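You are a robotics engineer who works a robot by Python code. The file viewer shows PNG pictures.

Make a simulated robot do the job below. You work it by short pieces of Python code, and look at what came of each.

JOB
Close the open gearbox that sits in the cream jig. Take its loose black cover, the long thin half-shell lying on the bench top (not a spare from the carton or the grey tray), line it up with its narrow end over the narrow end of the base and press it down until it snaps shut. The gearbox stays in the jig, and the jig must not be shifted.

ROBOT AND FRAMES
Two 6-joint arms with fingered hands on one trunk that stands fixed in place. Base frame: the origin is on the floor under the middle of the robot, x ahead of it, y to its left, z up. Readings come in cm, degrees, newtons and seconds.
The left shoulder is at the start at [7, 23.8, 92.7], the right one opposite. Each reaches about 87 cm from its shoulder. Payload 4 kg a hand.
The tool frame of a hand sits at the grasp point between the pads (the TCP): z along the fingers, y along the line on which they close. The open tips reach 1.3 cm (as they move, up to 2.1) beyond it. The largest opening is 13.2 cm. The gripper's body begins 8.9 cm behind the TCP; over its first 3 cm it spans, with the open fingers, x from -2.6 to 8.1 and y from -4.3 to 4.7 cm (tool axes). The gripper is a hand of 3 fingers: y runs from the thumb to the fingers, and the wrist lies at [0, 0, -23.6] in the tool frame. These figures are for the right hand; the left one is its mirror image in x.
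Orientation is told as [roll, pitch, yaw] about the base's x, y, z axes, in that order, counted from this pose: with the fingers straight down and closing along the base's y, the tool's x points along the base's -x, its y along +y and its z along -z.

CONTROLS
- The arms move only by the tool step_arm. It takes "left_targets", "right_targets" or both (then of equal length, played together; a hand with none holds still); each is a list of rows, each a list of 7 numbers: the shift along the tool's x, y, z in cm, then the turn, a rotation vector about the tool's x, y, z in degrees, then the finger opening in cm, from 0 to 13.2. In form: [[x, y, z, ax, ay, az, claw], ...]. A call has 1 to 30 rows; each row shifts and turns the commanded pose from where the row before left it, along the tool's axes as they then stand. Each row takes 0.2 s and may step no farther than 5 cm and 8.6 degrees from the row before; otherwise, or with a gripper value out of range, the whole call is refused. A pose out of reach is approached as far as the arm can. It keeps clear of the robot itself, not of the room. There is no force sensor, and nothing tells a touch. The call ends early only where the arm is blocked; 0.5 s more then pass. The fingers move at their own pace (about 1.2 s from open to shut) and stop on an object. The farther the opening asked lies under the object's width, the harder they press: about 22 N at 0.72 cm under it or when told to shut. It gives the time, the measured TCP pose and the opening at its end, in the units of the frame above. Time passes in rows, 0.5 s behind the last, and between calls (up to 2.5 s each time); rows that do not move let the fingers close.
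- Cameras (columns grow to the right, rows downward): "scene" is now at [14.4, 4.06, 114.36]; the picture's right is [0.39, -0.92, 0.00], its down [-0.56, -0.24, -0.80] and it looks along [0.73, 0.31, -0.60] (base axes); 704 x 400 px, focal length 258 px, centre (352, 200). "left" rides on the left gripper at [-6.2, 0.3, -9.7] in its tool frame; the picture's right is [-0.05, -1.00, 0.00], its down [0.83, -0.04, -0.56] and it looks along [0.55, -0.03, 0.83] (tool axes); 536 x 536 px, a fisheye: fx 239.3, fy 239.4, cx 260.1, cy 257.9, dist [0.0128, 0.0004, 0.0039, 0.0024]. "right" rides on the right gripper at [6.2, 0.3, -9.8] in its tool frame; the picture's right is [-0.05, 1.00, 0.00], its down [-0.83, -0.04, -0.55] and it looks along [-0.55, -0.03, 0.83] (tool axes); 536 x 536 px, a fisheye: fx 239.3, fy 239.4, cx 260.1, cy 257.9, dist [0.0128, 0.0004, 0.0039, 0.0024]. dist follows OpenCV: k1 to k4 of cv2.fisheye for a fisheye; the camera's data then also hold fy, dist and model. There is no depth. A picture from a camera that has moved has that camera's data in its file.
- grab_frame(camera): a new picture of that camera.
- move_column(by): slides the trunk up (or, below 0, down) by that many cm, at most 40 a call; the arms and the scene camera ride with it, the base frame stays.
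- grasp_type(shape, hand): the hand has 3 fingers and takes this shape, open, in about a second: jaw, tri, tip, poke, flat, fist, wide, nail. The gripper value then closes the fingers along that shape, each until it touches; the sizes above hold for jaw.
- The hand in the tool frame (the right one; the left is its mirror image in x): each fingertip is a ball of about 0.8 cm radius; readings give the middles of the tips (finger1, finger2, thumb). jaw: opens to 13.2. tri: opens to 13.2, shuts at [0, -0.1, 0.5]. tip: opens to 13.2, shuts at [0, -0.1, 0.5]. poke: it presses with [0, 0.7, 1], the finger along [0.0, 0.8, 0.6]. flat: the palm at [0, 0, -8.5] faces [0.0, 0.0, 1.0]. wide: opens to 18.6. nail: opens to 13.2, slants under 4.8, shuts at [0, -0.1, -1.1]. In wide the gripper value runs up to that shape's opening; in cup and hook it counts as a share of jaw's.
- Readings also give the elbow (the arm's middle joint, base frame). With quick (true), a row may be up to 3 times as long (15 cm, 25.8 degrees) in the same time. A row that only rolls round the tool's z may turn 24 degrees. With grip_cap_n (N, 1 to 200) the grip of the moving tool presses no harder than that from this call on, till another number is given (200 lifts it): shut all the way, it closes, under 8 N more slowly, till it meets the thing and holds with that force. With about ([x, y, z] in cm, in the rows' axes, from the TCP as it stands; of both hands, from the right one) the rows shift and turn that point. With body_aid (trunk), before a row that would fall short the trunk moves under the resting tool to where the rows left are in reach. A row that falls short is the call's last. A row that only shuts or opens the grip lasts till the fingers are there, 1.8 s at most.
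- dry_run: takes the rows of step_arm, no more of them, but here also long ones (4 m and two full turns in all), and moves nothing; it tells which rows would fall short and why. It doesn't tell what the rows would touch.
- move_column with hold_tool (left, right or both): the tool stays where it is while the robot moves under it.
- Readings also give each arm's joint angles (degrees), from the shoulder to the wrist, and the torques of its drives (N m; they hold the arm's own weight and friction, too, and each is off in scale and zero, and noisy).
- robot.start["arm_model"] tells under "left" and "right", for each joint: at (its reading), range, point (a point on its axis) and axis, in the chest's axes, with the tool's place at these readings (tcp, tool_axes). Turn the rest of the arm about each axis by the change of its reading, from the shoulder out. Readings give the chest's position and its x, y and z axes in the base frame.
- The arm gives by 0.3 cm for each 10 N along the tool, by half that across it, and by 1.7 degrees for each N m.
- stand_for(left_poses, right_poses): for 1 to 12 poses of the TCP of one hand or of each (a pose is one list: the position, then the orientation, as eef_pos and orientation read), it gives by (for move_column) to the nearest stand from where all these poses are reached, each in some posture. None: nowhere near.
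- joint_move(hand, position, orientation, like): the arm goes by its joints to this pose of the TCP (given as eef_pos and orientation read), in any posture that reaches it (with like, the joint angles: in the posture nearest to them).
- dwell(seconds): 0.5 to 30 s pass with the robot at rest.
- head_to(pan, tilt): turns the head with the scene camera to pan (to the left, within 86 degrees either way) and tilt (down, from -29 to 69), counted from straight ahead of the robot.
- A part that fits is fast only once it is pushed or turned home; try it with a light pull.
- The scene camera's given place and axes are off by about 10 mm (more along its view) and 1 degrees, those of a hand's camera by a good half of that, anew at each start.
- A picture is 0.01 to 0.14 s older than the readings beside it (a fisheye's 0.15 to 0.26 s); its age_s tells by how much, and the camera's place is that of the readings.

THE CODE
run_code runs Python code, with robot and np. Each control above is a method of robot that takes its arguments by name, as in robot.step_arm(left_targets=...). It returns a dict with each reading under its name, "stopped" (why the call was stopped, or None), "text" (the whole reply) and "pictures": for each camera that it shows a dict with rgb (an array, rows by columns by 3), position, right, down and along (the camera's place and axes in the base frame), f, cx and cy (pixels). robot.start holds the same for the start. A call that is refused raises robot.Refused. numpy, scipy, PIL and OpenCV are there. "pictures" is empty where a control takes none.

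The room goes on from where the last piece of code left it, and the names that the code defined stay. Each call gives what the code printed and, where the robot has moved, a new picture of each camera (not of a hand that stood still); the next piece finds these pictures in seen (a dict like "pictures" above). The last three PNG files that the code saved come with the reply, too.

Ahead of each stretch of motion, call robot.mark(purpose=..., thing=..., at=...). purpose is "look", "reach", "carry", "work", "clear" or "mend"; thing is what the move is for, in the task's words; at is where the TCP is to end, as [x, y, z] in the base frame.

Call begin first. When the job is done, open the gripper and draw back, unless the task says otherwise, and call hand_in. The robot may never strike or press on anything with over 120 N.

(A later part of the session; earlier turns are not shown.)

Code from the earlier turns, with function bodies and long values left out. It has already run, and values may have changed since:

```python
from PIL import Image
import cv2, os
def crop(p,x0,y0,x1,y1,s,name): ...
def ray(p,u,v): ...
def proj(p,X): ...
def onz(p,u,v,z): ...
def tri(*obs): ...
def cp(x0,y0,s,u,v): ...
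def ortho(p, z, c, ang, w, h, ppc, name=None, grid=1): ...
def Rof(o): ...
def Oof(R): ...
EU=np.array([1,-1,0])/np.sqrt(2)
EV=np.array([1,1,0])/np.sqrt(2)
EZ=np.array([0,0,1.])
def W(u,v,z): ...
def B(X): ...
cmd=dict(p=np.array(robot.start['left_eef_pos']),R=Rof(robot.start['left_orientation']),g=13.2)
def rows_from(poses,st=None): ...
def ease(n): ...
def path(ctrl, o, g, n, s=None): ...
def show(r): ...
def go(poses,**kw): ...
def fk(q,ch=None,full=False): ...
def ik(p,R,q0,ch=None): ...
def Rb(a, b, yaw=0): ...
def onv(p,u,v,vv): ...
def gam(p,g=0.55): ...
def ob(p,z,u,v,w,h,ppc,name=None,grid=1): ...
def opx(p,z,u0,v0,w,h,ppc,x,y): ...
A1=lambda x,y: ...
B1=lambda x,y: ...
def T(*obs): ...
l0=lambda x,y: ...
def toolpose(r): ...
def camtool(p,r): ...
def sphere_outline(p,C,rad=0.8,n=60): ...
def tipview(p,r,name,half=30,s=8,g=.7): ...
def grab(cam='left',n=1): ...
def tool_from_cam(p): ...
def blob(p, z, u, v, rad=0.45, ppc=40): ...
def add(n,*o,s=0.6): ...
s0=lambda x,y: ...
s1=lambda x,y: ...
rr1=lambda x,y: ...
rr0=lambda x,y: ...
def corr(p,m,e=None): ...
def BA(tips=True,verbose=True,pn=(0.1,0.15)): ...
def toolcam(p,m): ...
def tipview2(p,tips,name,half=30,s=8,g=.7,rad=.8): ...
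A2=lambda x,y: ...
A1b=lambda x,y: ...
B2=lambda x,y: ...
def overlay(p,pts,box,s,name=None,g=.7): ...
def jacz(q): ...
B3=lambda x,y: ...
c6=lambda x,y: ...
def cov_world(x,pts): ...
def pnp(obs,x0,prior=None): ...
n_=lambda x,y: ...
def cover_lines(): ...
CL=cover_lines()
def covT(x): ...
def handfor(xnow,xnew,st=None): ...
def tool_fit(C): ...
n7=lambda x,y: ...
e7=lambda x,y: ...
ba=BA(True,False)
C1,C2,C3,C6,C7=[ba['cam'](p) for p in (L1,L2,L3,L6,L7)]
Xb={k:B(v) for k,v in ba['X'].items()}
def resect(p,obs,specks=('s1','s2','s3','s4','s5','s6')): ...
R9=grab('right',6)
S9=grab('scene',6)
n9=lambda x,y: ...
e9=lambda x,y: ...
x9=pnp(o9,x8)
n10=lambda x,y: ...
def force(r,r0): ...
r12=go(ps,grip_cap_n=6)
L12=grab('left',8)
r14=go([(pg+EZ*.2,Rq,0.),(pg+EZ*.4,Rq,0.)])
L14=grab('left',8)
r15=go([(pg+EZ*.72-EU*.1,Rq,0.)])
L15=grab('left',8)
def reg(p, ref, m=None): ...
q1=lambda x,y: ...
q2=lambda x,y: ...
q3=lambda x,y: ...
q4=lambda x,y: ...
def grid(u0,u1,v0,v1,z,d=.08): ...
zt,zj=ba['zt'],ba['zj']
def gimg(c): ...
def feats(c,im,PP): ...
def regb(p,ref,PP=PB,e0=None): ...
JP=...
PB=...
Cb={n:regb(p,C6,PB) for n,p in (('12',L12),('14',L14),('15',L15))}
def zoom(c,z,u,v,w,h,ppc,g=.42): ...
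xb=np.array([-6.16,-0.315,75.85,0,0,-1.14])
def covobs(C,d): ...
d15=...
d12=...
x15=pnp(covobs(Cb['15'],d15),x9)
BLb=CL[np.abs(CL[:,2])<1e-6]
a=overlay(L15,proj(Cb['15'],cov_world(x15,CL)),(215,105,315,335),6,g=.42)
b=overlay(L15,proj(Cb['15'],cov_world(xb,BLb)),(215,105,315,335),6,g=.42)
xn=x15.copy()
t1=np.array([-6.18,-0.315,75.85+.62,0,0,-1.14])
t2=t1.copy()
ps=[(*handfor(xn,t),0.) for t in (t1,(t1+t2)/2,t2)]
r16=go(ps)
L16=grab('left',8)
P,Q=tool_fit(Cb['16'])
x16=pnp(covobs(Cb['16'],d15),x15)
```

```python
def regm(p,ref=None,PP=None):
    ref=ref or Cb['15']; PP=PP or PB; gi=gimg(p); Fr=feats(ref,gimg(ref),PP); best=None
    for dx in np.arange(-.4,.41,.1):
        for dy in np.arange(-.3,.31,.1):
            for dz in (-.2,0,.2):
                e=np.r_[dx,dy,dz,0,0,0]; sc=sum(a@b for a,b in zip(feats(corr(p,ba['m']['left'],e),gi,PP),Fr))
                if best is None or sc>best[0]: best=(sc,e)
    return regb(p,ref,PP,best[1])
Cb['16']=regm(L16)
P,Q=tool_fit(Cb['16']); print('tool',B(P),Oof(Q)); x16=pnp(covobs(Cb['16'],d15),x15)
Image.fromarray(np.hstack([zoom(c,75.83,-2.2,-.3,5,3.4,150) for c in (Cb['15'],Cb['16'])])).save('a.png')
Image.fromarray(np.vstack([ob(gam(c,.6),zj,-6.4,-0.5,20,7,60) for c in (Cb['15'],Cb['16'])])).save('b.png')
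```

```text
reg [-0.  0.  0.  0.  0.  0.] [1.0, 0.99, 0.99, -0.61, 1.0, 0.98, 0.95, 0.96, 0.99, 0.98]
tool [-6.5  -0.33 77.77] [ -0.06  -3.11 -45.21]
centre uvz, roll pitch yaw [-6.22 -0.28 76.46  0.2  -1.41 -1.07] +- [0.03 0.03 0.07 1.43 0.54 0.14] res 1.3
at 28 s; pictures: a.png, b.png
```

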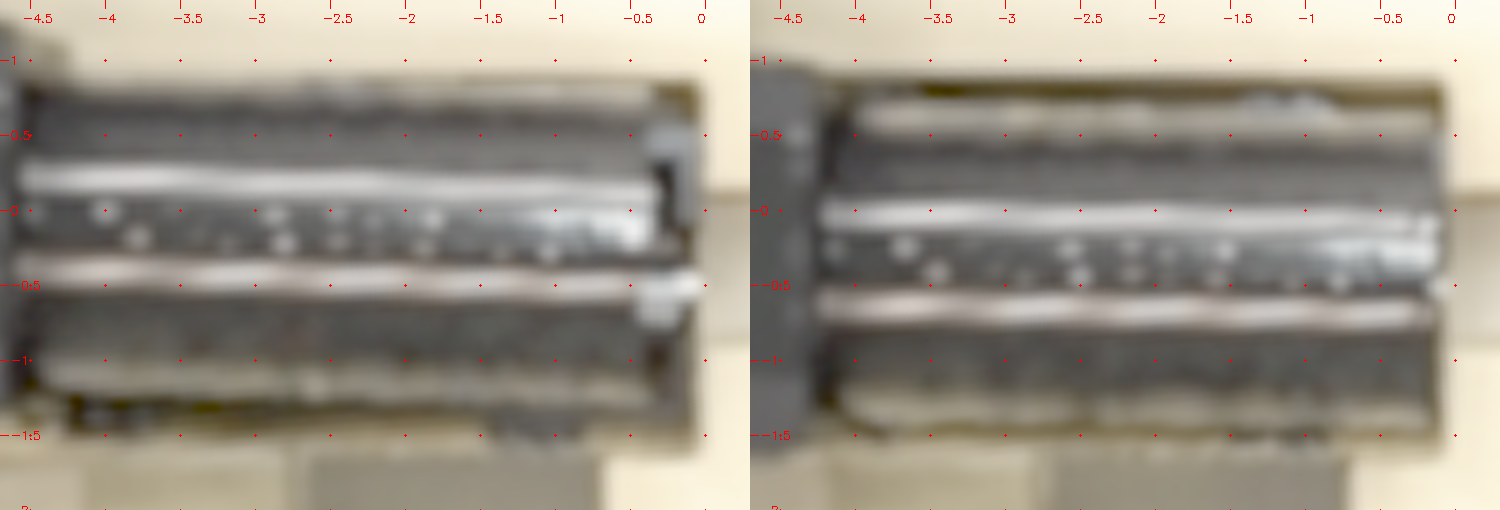

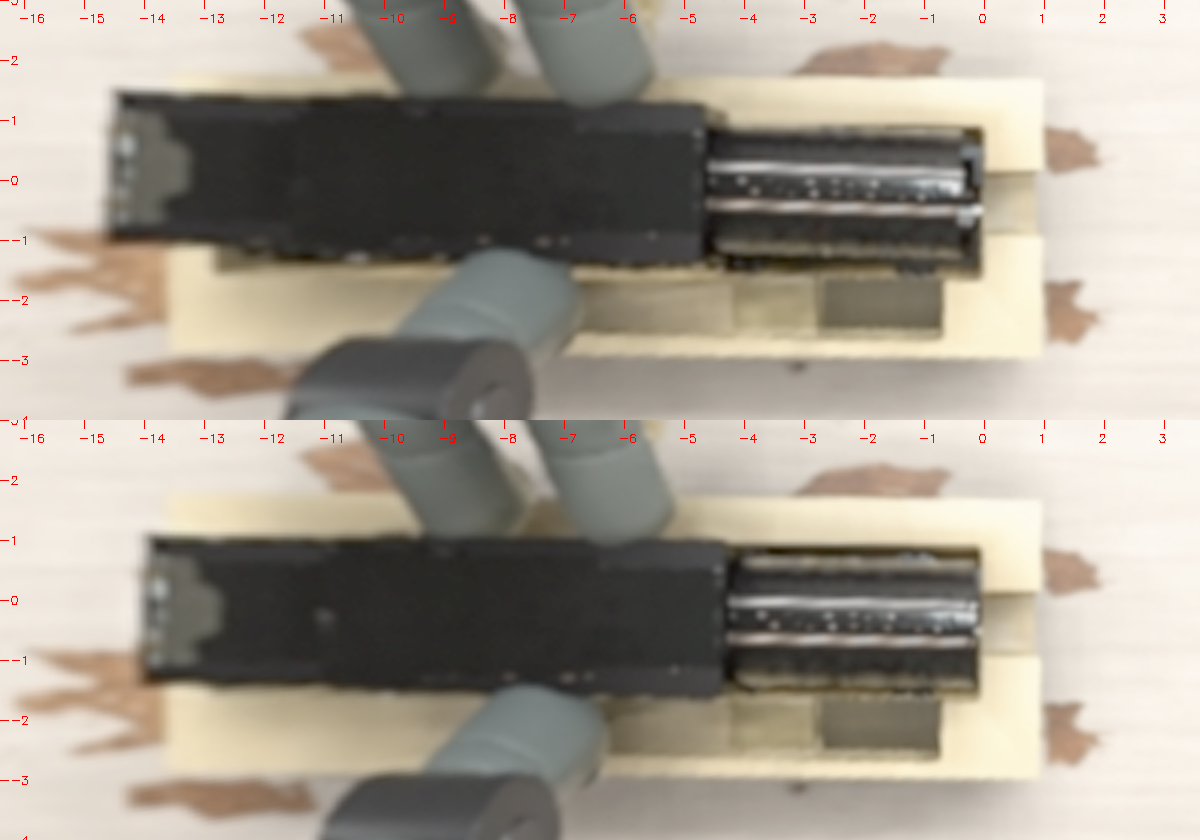

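```python
PB=[x for i,x in enumerate(PB) if i!=3]
Cb['16']=regb(L16,Cb['15'],PB,np.r_[.03,.03,.05,.05,.05,.05]); x16=pnp(covobs(Cb['16'],d15),x15)
dz=min(x16[2]-76.06-0.04,.33); print('lower by',dz)
d=np.clip(np.array([-6.18,-.315])-x16[:2],-.06,.06)
p=cmd['p']+EU*d[0]+EV*d[1]-EZ*dz
r17=go([((p+cmd['p'])/2,cmd['R'],0.),(p,cmd['R'],0.)]); print('force',force(r17,r12))
L17=grab('left',8); Cb['17']=regm(L17); Cb['17']=regb(L17,Cb['15'],PB,np.r_[.03,.03,.05,.05,.05,.05])
P,Q=tool_fit(Cb['17']); print('tool',B(P),Oof(Q)); x17=pnp(covobs(Cb['17'],d15),x15)
Image.fromarray(np.hstack([zoom(c,75.83,-2.2,-.3,5,3.4,150) for c in (Cb['16'],Cb['17'])])).save('a.png')
Image.fromarray(np.vstack([ob(gam(c,.6),zj,-6.4,-0.5,20,7,60) for c in (Cb['16'],Cb['17'])])).save('b.png')
overlay(L17,proj(Cb['17'],cov_world(x17,CL)),(215,105,315,335),5,'c.png',g=.42)
```

```text
reg [-0.02 -0.06  0.   -0.08  0.07 -0.03] [1.0, 1.0, 1.0, 1.0, 1.0, 0.95, 0.98, 1.0, 0.99]
centre uvz, roll pitch yaw [-6.19 -0.27 76.43  0.15 -1.32 -1.01] +- [0.03 0.03 0.07 1.43 0.54 0.14] res 1.3
lower by 0.33
t 29.0 stopped None | uvz [-6.62 -0.27 77.64] cmd [-6.65 -0.48 77.43] ori [0.0, -3.0, -45.2] open 2.06
  tips [[-1.24, 1.82, 0.44], [1.15, 1.89, 0.45], [-0.04, -1.71, 0.43]] q [60.2, 40.1, 0.0, 48.9, -156.5, 112.7, -161.6] tau [14.8, 6.53, 0.85, 5.49, 0.12, -0.01, 0.2]
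force [1.46 0.25 1.52]
reg [-0.14  0.03 -0.17 -0.04  0.11  0.06] [1.0, 1.0, 1.0, 1.0, 1.0, 0.95, 0.98, 1.0, 0.99]
reg [-0.14  0.03 -0.17 -0.04  0.11  0.06] [1.0, 1.0, 1.0, 1.0, 1.0, 0.95, 0.98, 1.0, 0.99]
tool [-6.45 -0.32 77.58] [ -0.13  -3.01 -45.21]
centre uvz, roll pitch yaw [-6.17 -0.27 76.26  0.13 -1.31 -1.07] +- [0.03 0.03 0.07 1.43 0.54 0.14] res 1.3
at 29 s; pictures: scene, a.png, b.png, c.png
```

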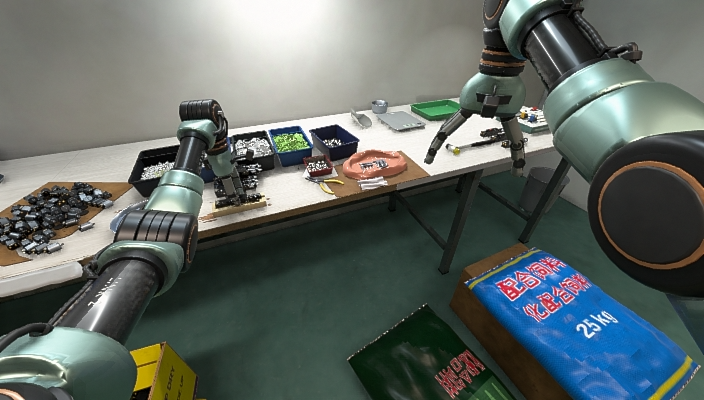

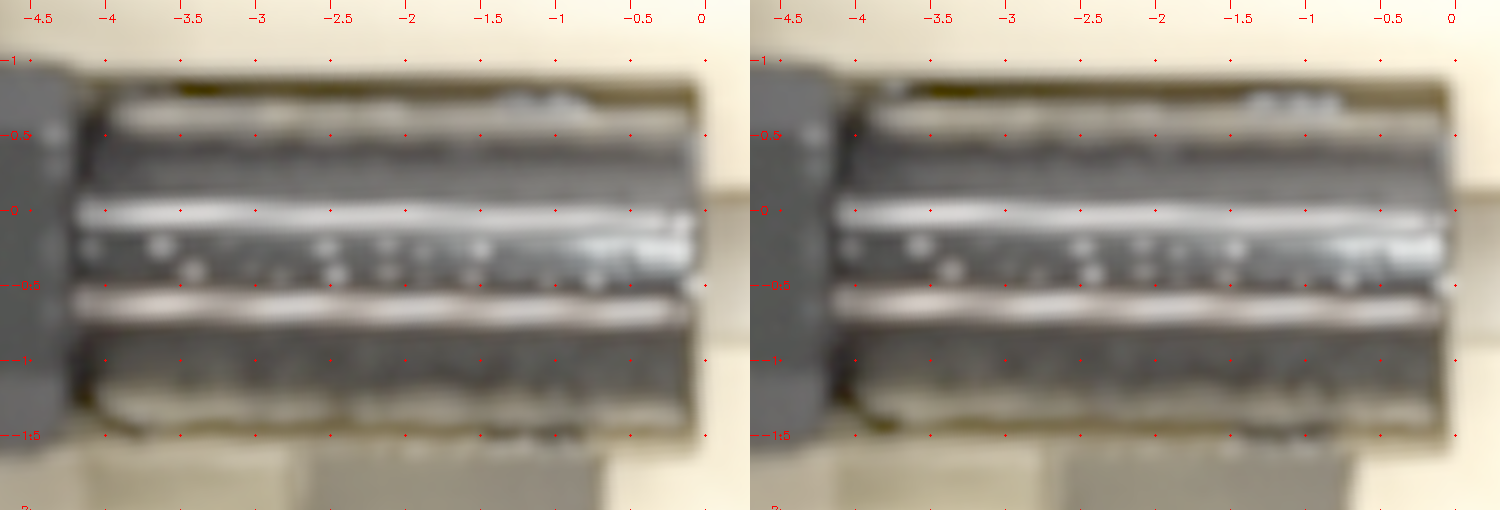

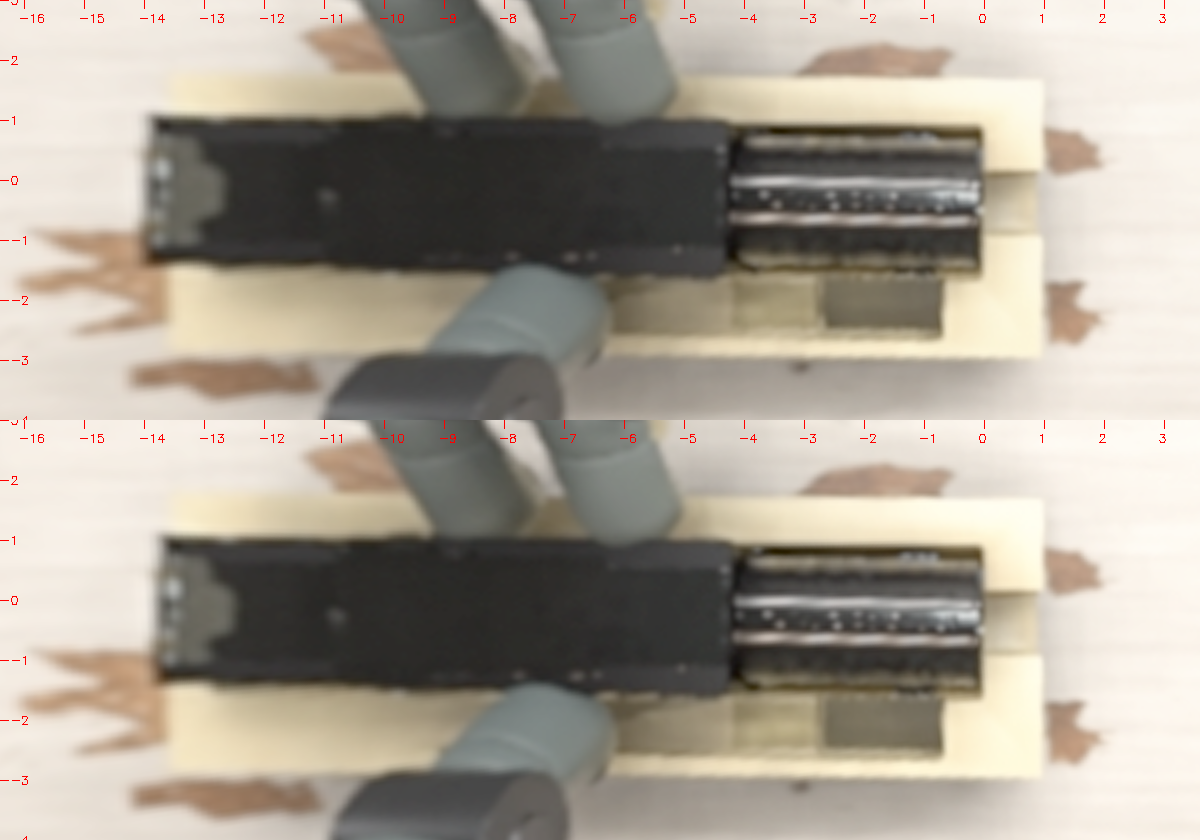

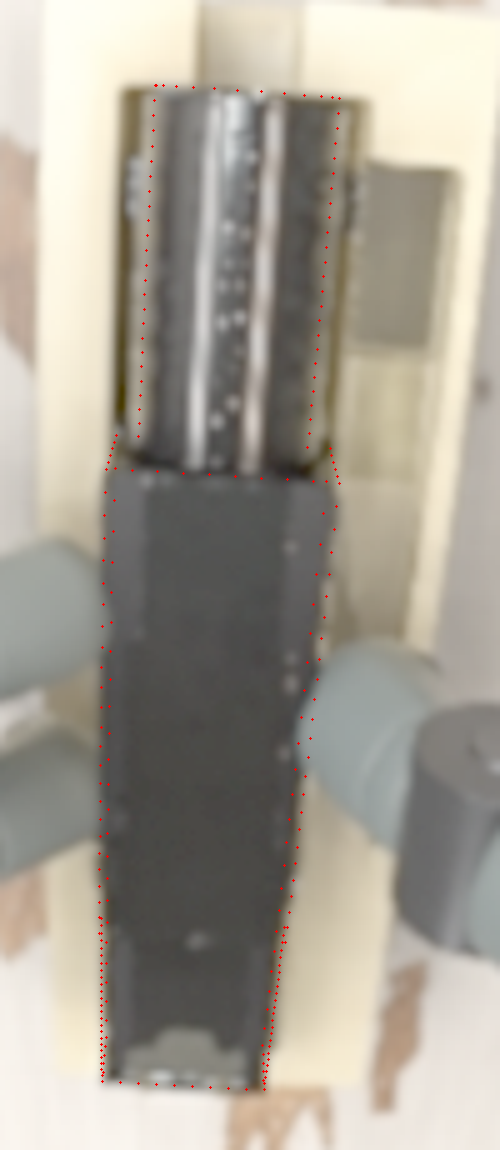

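```python
p0,Q0=cmd['p'].copy(),cmd['R'].copy(); up=W(-6.42,-.42,79.5); Rp=Rb(0,2.5,-1.1)
robot.mark(purpose='work',thing='loose black cover',at=[float(v) for v in W(-6.42,-.42,78.4)])
ps=[(p0,Q0,3.0),(p0+EZ*.5,Q0,3.1),(p0+EZ*1.3,Q0,3.1),(up+EZ*.0-EU*.1,Q0,3.1),(up,Rp,2.0),(up,Rp,0.)]
r18=go(ps,grip_cap_n=200)
```

```text
t 32.1 stopped None | uvz [-6.32 -0.38 79.48] cmd [-6.42 -0.42 79.5 ] ori [0.0, -2.5, -45.9] open 0.01
  tips [[-1.21, 0.47, 0.41], [1.25, 0.36, 0.57], [-0.09, -0.36, 0.28]] q [62.9, 39.5, 0.0, 48.5, -158.5, 114.8, -162.5] tau [15.88, 6.01, 0.87, 5.58, 0.04, -0.02, 0.14]
at 32 s; pictures: scene, left
```

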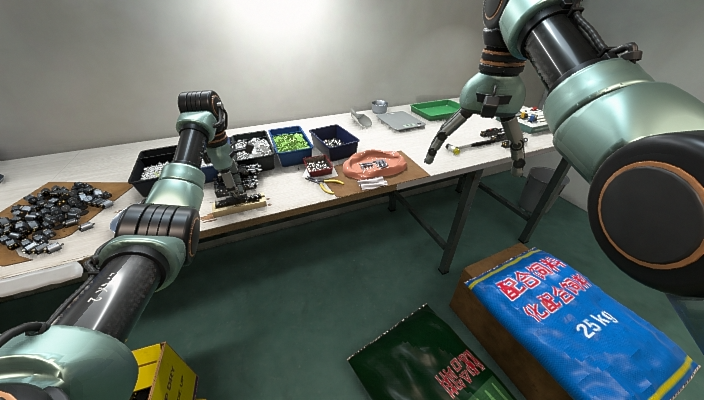

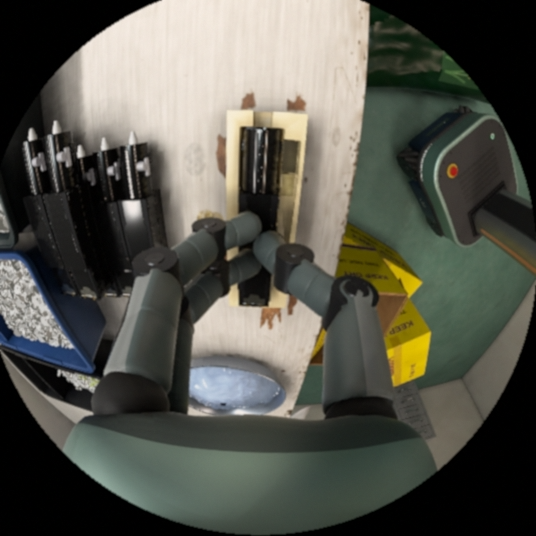

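```python
def regm(p,ref=None,PP=None):
    ref=ref or Cb['15']; PP=PP or PB; gi=gimg(p); Fr=feats(ref,gimg(ref),PP); best=None
    for dx in np.arange(-.37,.41,.1):
        for dy in np.arange(-.27,.31,.1):
            for dz in (-.17,.03,.2):
                e=np.r_[dx,dy,dz,.05,.05,.05]; sc=sum(a@b for a,b in zip(feats(corr(p,ba['m']['left'],e),gi,PP),Fr))
                if best is None or sc>best[0]: best=(sc,e)
    return regb(p,ref,PP,best[1])
L18=grab('left',8); S18=grab('scene',8); R18=grab('right',8); Cb['18']=regm(L18)
P,Q=tool_fit(Cb['18']); print('tool',B(P),Oof(Q),'tips',B(P+np.array(r18['left_fingertips'])@Q.T).round(2).tolist())
Image.fromarray(np.hstack([zoom(c,75.83,-2.2,-.3,5,3.4,150) for c in (Cb['17'],Cb['18'])])).save('a.png')
Image.fromarray(np.vstack([ob(gam(c,.6),zj,-6.4,-0.5,20,7,60) for c in (Cb['17'],Cb['18'])])).save('b.png')
Image.fromarray(np.hstack([zoom(c,76.75,-11.5,-.3,5,3.4,150) for c in (Cb['17'],Cb['18'])])).save('c.png')
```

```text
reg [-0.22 -0.2  -0.09 -0.3   0.39  0.33] [0.98, 1.0, 1.0, 0.97, 0.99, 0.94, 0.28, 1.0, 0.99]
tool [-6.17 -0.28 79.38] [ -0.45  -2.35 -45.8 ] tips [[-4.93, 0.17, 79.02], [-7.39, 0.09, 78.76], [-6.07, -0.65, 79.11]]
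at 32 s; pictures: a.png, b.png, c.png
```

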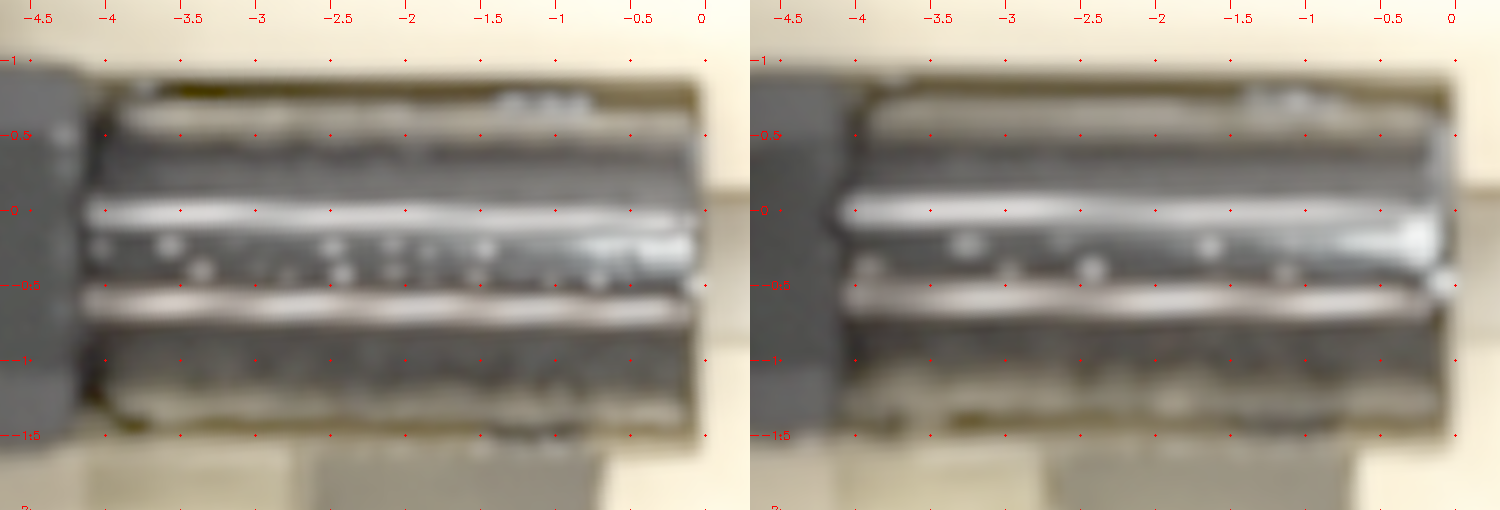

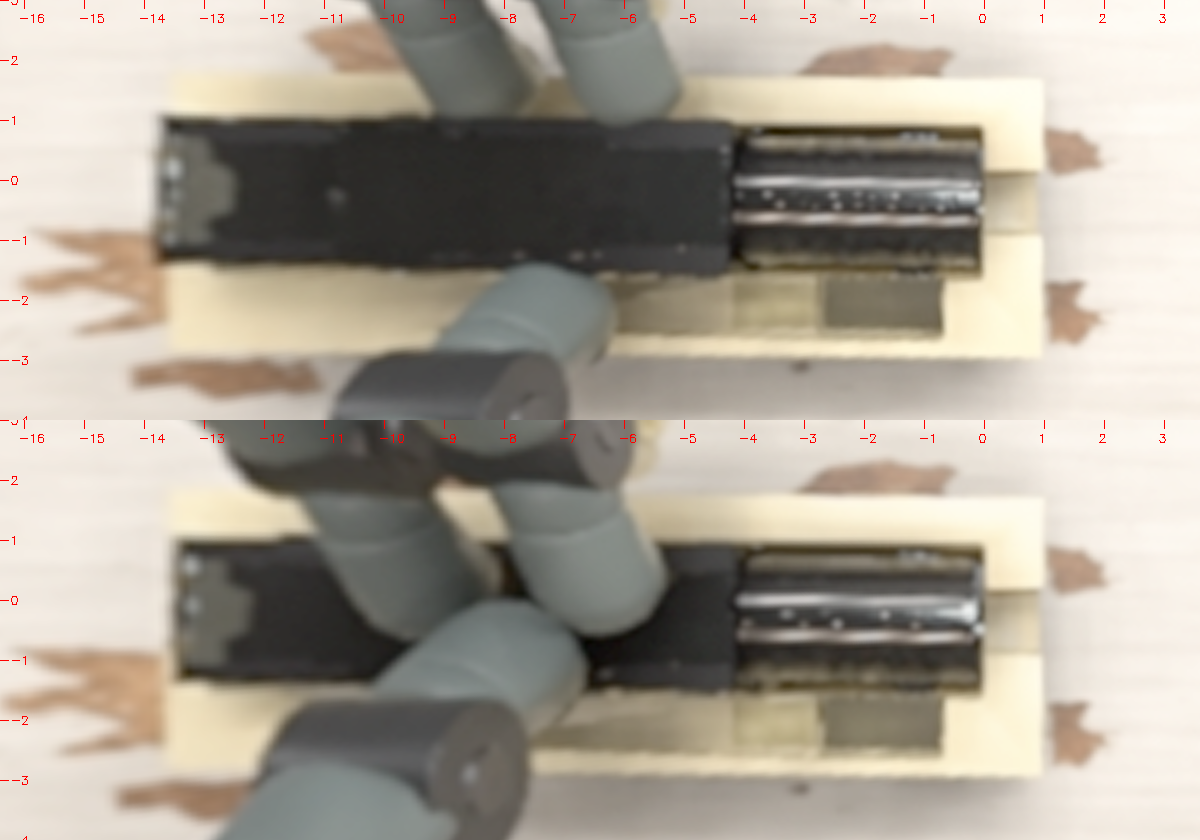

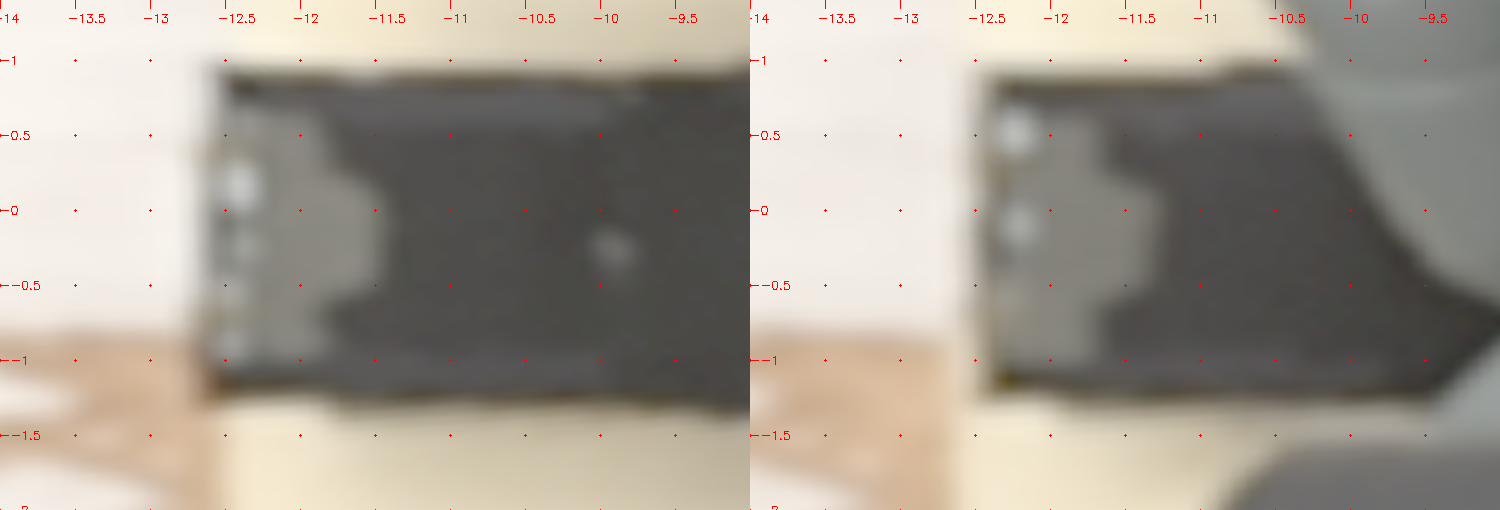

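```python
ps=[(W(-6.42,-.42,z),Rp,0.) for z in (79.1,78.75,78.4,77.9,77.35,76.9)]
r19=go(ps); print('force',force(r19,r18))
L19=grab('left',8); S19=grab('scene',8); R19=grab('right',8); Cb['19']=regm(L19,Cb['18'])
P,Q=tool_fit(Cb['19']); print('tool',B(P),Oof(Q),'tips',B(P+np.array(r19['left_fingertips'])@Q.T).round(2).tolist())
Image.fromarray(np.hstack([zoom(c,75.83,-2.2,-.3,5,3.4,150) for c in (Cb['18'],Cb['19'])])).save('a.png')
Image.fromarray(np.hstack([zoom(c,76.75,-11.5,-.3,5,3.4,150) for c in (Cb['18'],Cb['19'])])).save('b.png')
ims=[np.vstack([overlay(p,[],(205,186,272,214),11,g=.5) for p in (S9,S18,S19)]), np.vstack([overlay(p,[],(508,174,532,196),14,g=.5) for p in (R9,R18,R19)])]
Image.fromarray(np.hstack(ims)).save('c.png')
```

```text
t 33.7 stopped None | uvz [-6.29 -0.3  78.6 ] cmd [-6.42 -0.42 76.9 ] ori [1.2, -2.5, -45.9] open 0.01
  tips [[-1.17, 0.24, 0.31], [1.24, 0.16, 0.35], [-0.05, -0.1, 0.09]] q [61.4, 39.5, 0.0, 48.5, -158.2, 112.7, -162.5] tau [1.61, 1.23, 0.93, -3.04, -0.12, 0.81, 0.21]
force [ 0.51  2.71 27.76]
reg [-0.18 -0.1   0.04 -0.35  0.5   0.38] [1.0, 1.0, 1.0, 1.0, 1.0, 0.98, 0.71, 1.0, 0.99]
tool [-6.13 -0.25 78.54] [  0.54  -2.26 -45.87] tips [[-4.94, -0.03, 78.28], [-7.35, -0.07, 78.15], [-6.08, -0.35, 78.45]]
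at 34 s; pictures: scene, right, left, a.png, b.png, c.png
```

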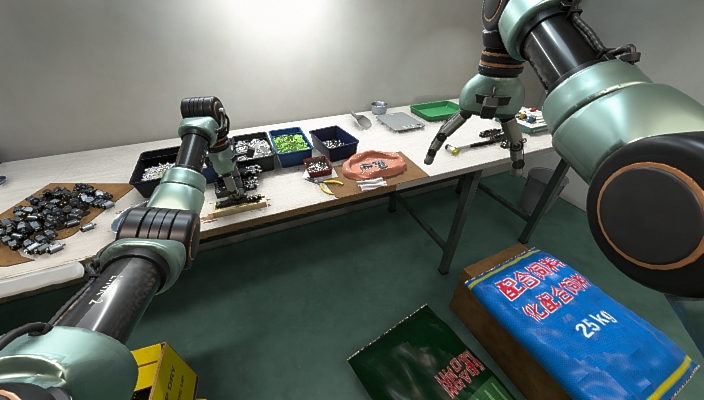

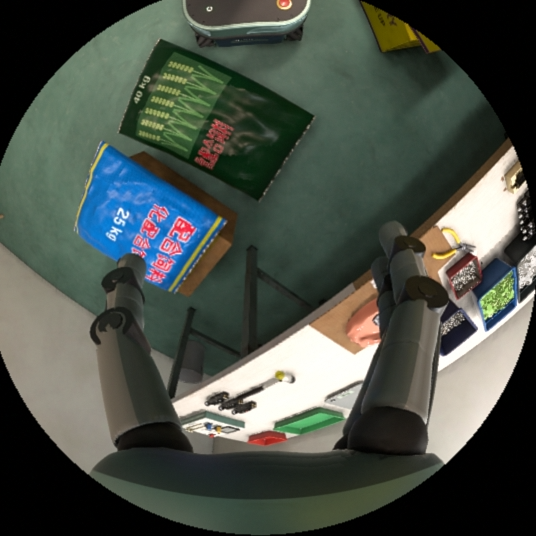

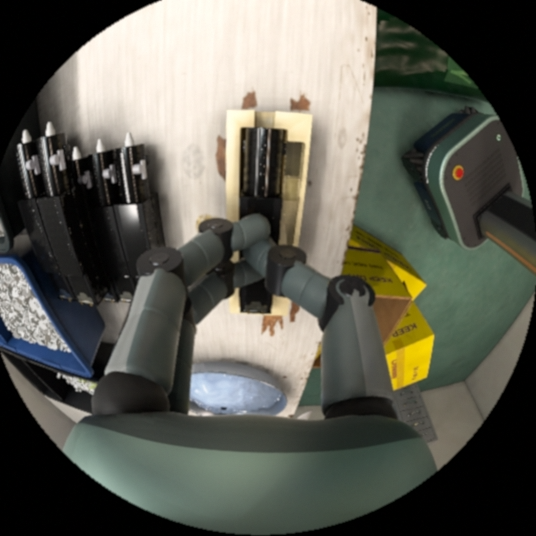

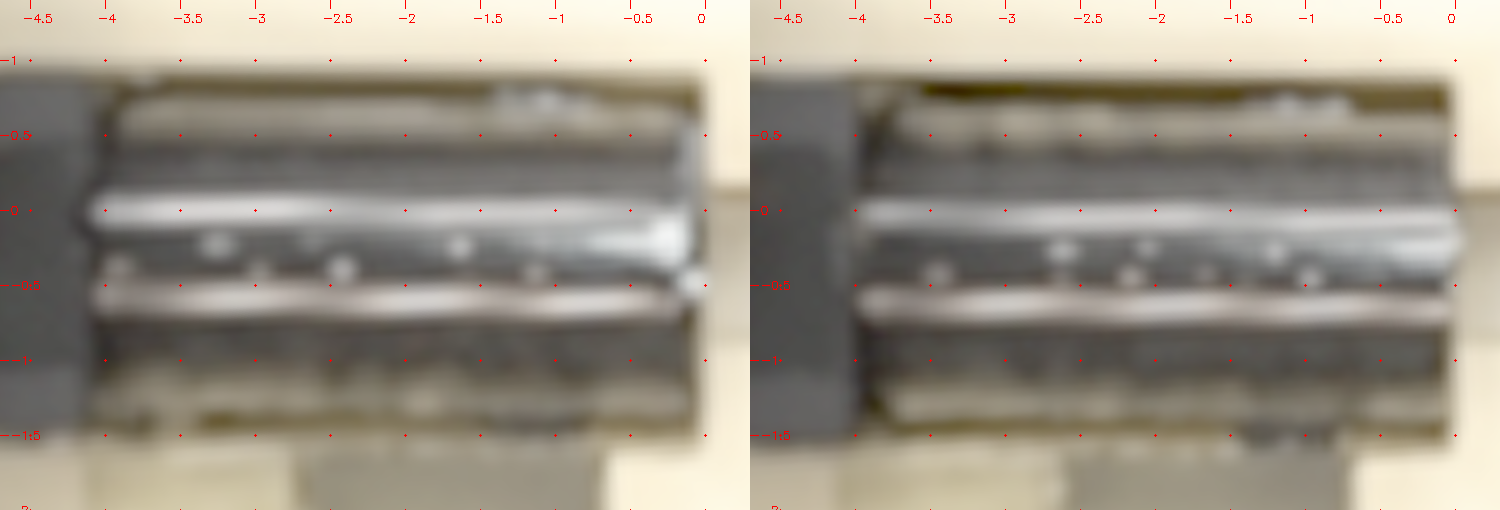

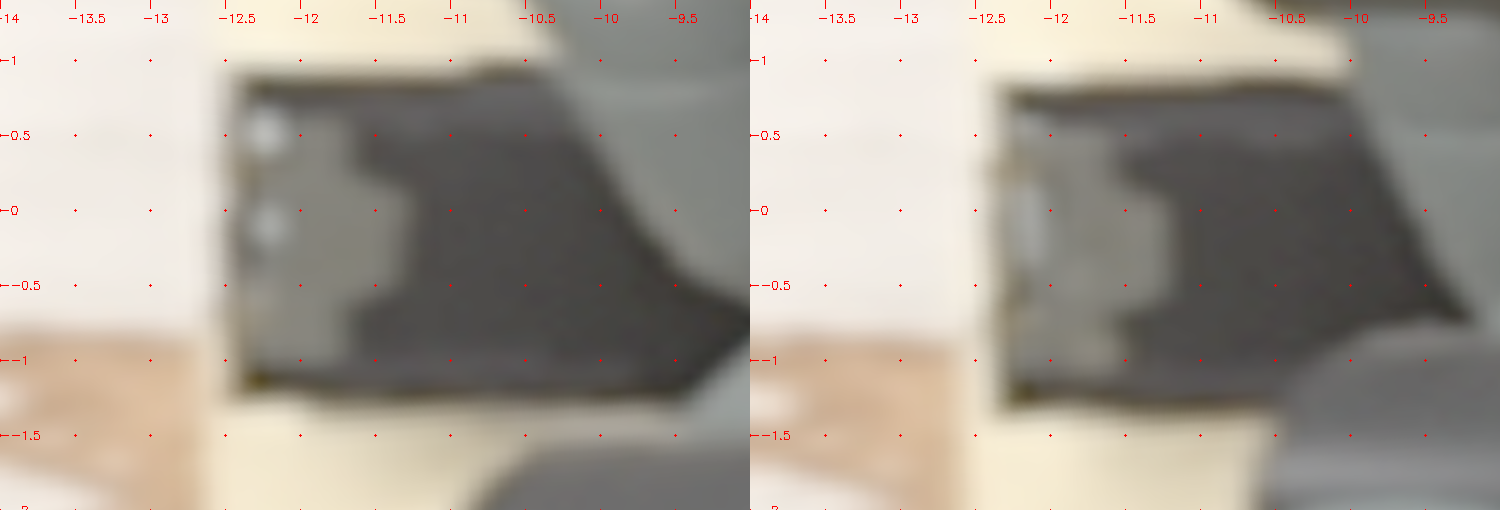

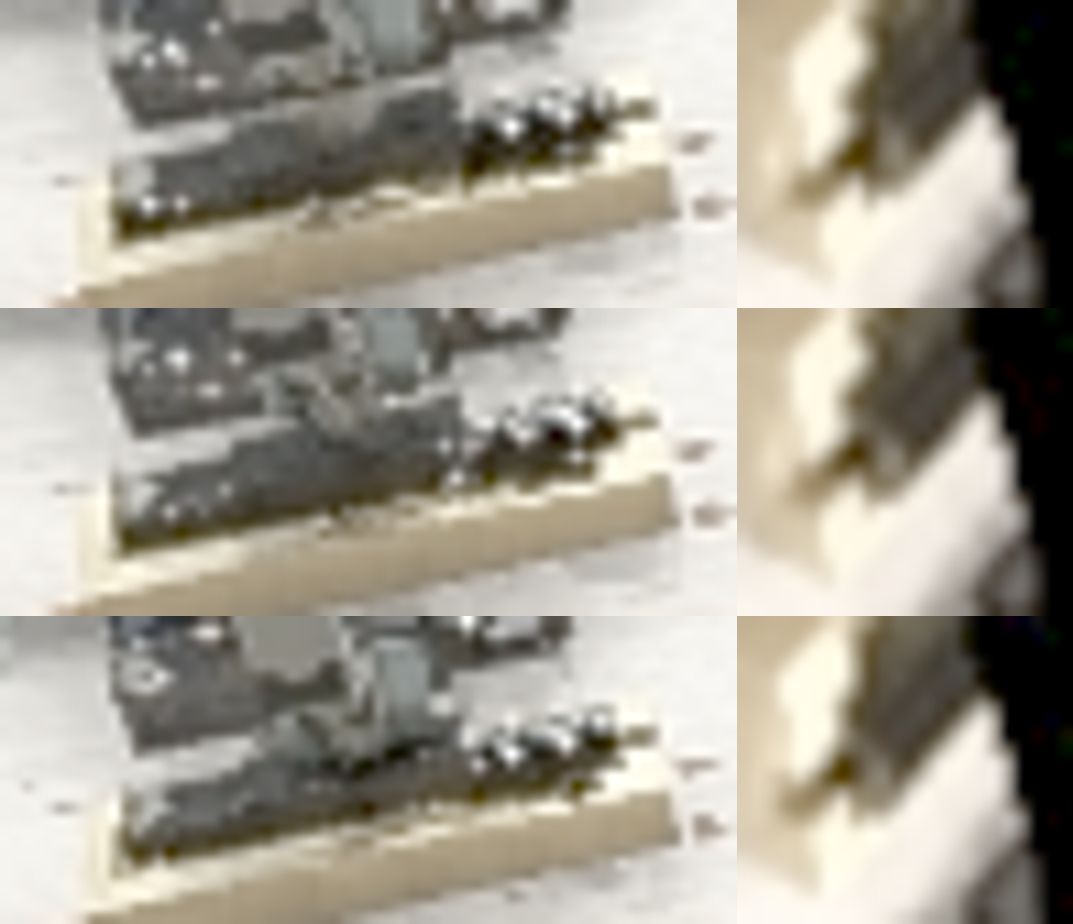

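```python
r20=go([(W(-6.42,-.42,76.2),Rp,0.)]); print('force',force(r20,r18))
L20=grab('left',8); Cb['20']=regm(L20,Cb['18'])
Image.fromarray(np.hstack([zoom(c,75.83,-2.2,-.3,5,3.4,150) for c in (Cb['19'],Cb['20'])])).save('a.png')
Image.fromarray(np.hstack([zoom(c,76.75,-11.5,-.3,5,3.4,150) for c in (Cb['19'],Cb['20'])])).save('b.png')
Rq=Rb(0,2.5,-.4); pg=W(-7.1,-.45,77.85)
robot.mark(purpose='work',thing='black cover',at=[float(v) for v in pg])
ps=[(W(-6.42,-.42,77.2),Rp,0.),(W(-6.42,-.42,78.2),Rp,0.),(W(-6.42,-.42,79.0),Rp,0.),(W(-6.6,-.43,79.35),Rp,1.5),(W(-6.85,-.44,79.35),Rq,3.0),(W(-7.05,-.45,79.25),Rq,3.4),(W(-7.1,-.45,78.9),Rq,3.4),(W(-7.1,-.45,78.3),Rq,3.4),(pg,Rq,3.4)]
r21=go(ps,grip_cap_n=6)
L21=grab('left',8); S21=grab('scene',8); R21=grab('right',8); Cb['21']=regm(L21)
P,Q=tool_fit(Cb['21']); print('tool',B(P),Oof(Q),'tips',B(P+np.array(r21['left_fingertips'])@Q.T).round(2).tolist())
Image.fromarray(np.vstack([ob(gam(c,.5),zj,-6.4,-0.5,20,7,70) for c in (Cb['17'],Cb['21'])])).save('c.png')
```

```text
t 34.4 stopped None | uvz [-6.29 -0.33 78.58] cmd [-6.42 -0.42 76.2 ] ori [1.7, -2.5, -45.9] open 0.01
  tips [[-1.17, 0.24, 0.31], [1.25, 0.19, 0.16], [-0.05, -0.1, 0.09]] q [61.2, 39.5, 0.0, 48.7, -158.1, 112.2, -162.4] tau [-4.72, -0.84, 0.89, -5.79, 0.27, 1.06, 0.23]
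force [ 0.27  3.33 39.25]
reg [-0.2  -0.16 -0.09 -0.37  0.6   0.52] [1.0, 1.0, 1.0, 1.0, 1.0, 0.98, 0.67, 1.0, 0.99]
t 36.4 stopped None | uvz [-7.04 -0.38 77.77] cmd [-7.1  -0.45 77.85] ori [-0.1, -2.3, -45.3] open 3.39
  tips [[-1.16, 2.44, 0.62], [1.23, 2.53, 0.49], [-0.05, -2.56, 0.41]] q [60.3, 40.3, 0.0, 49.3, -156.8, 113.5, -161.8] tau [15.42, 6.77, 0.91, 5.48, 0.12, -0.08, 0.11]
reg [ 0.06  0.18 -0.31  0.06  0.13  0.14] [1.0, 1.0, 1.0, 1.0, 1.0, 0.93, 0.98, 1.0, 0.98]
tool [-6.84 -0.41 78.07] [ -0.12  -2.53 -45.2 ] tips [[-5.64, 2.03, 77.49], [-8.04, 2.13, 77.52], [-6.78, -2.97, 77.66]]
at 36 s; pictures: scene, left, a.png, b.png, c.png
```

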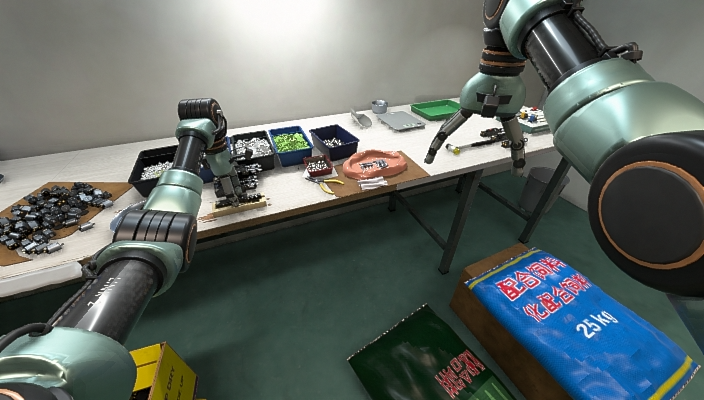

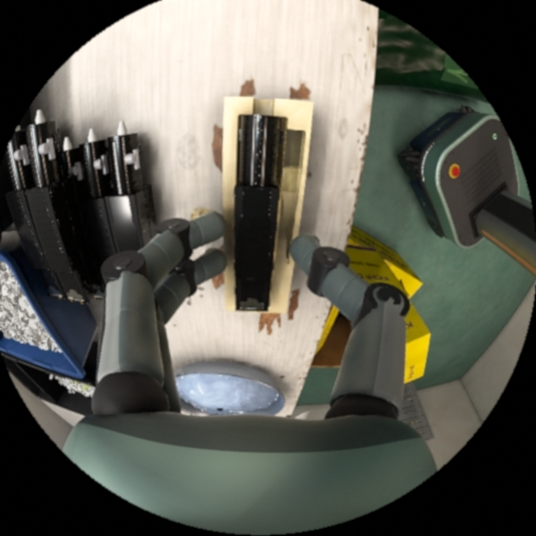

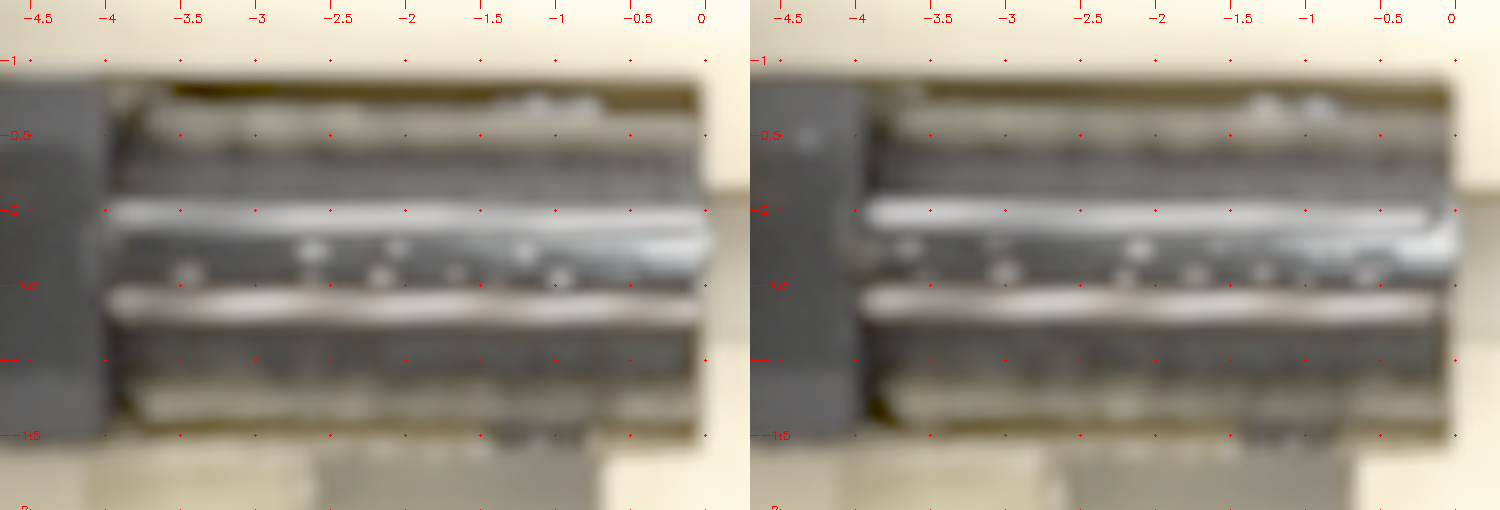

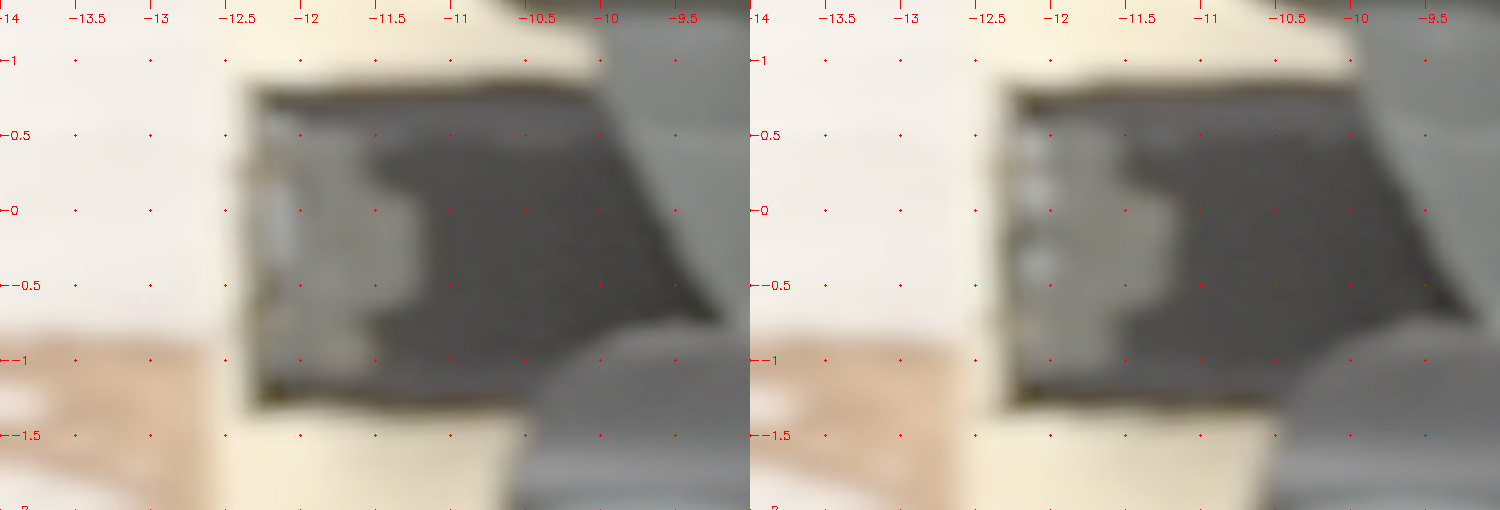

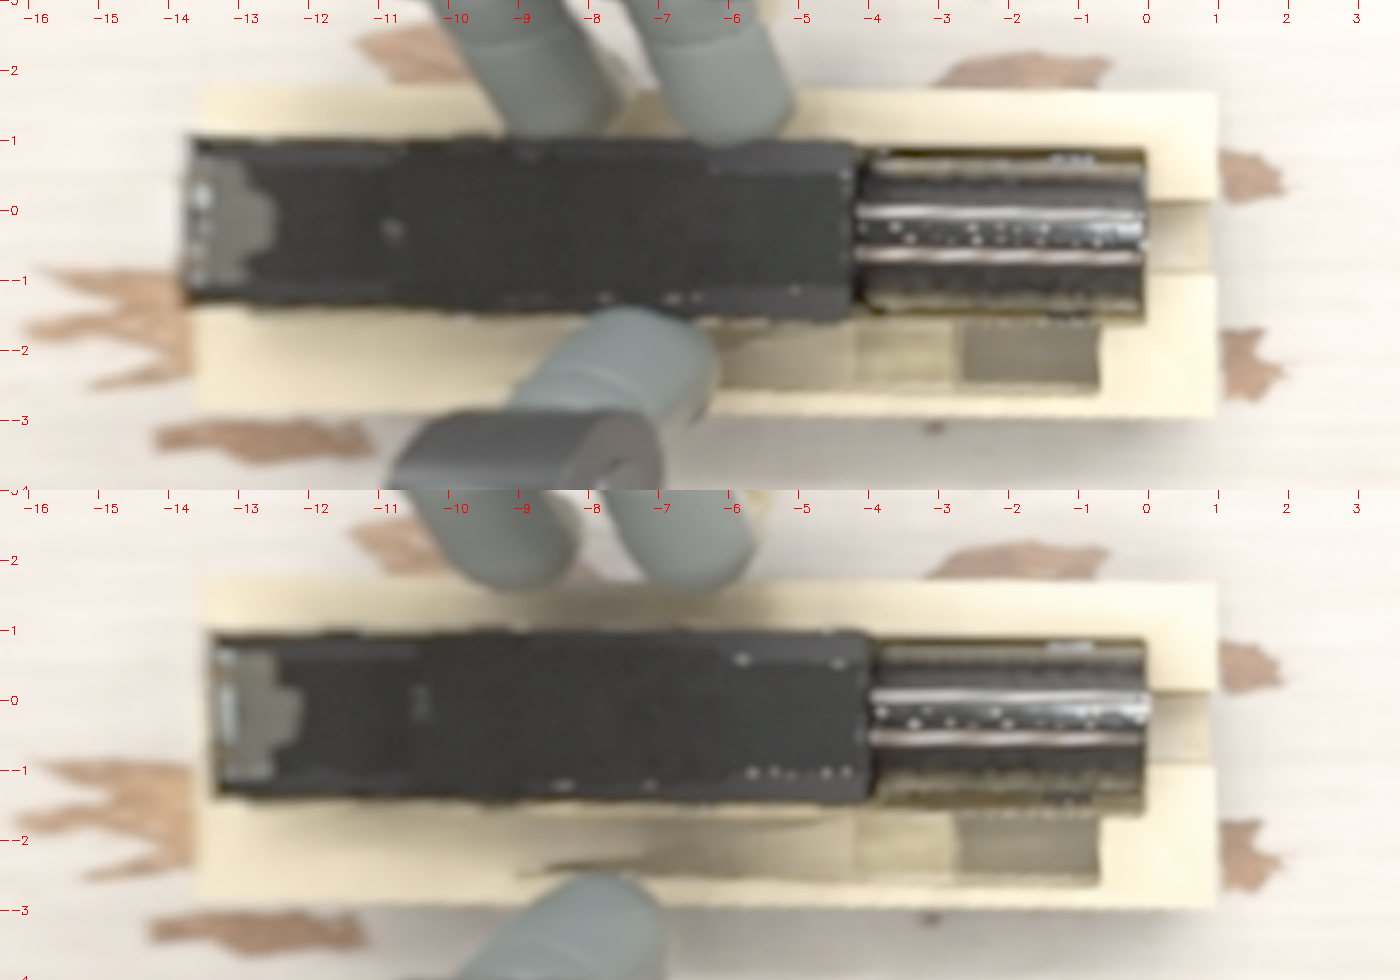

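```python
pg=W(-7.1,-.34,77.47)
r22=go([(pg,Rq,3.4)])
L22=grab('left',6); Cb['22']=regm(L22)
P,Q=tool_fit(Cb['22']); print('tool',B(P),Oof(Q),'tips',B(P+np.array(r22['left_fingertips'])@Q.T).round(2).tolist())
Image.fromarray(np.vstack([ob(gam(c,.5),76.9,-6.4,-0.3,20,7,70) for c in (Cb['17'],Cb['22'])])).save('c.png')
```

```text
t 37.1 stopped None | uvz [-7.03 -0.21 77.56] cmd [-7.1  -0.34 77.47] ori [-0.1, -2.4, -45.3] open 3.38
  tips [[-1.16, 2.44, 0.62], [1.23, 2.53, 0.49], [-0.05, -2.56, 0.41]] q [60.6, 40.2, 0.0, 48.3, -157.1, 112.7, -162.3] tau [14.93, 6.08, 0.98, 5.74, 0.14, 0.04, 0.18]
reg [-0.02 -0.08 -0.07  0.03  0.1  -0.04] [1.0, 1.0, 1.0, 1.0, 0.99, 0.94, 0.98, 1.0, 0.99]
tool [-6.94 -0.19 77.4 ] [ -0.05  -2.57 -45.2 ] tips [[-5.75, 2.24, 76.83], [-8.14, 2.34, 76.85], [-6.88, -2.75, 77.0]]
at 37 s; pictures: scene, left, c.png
```

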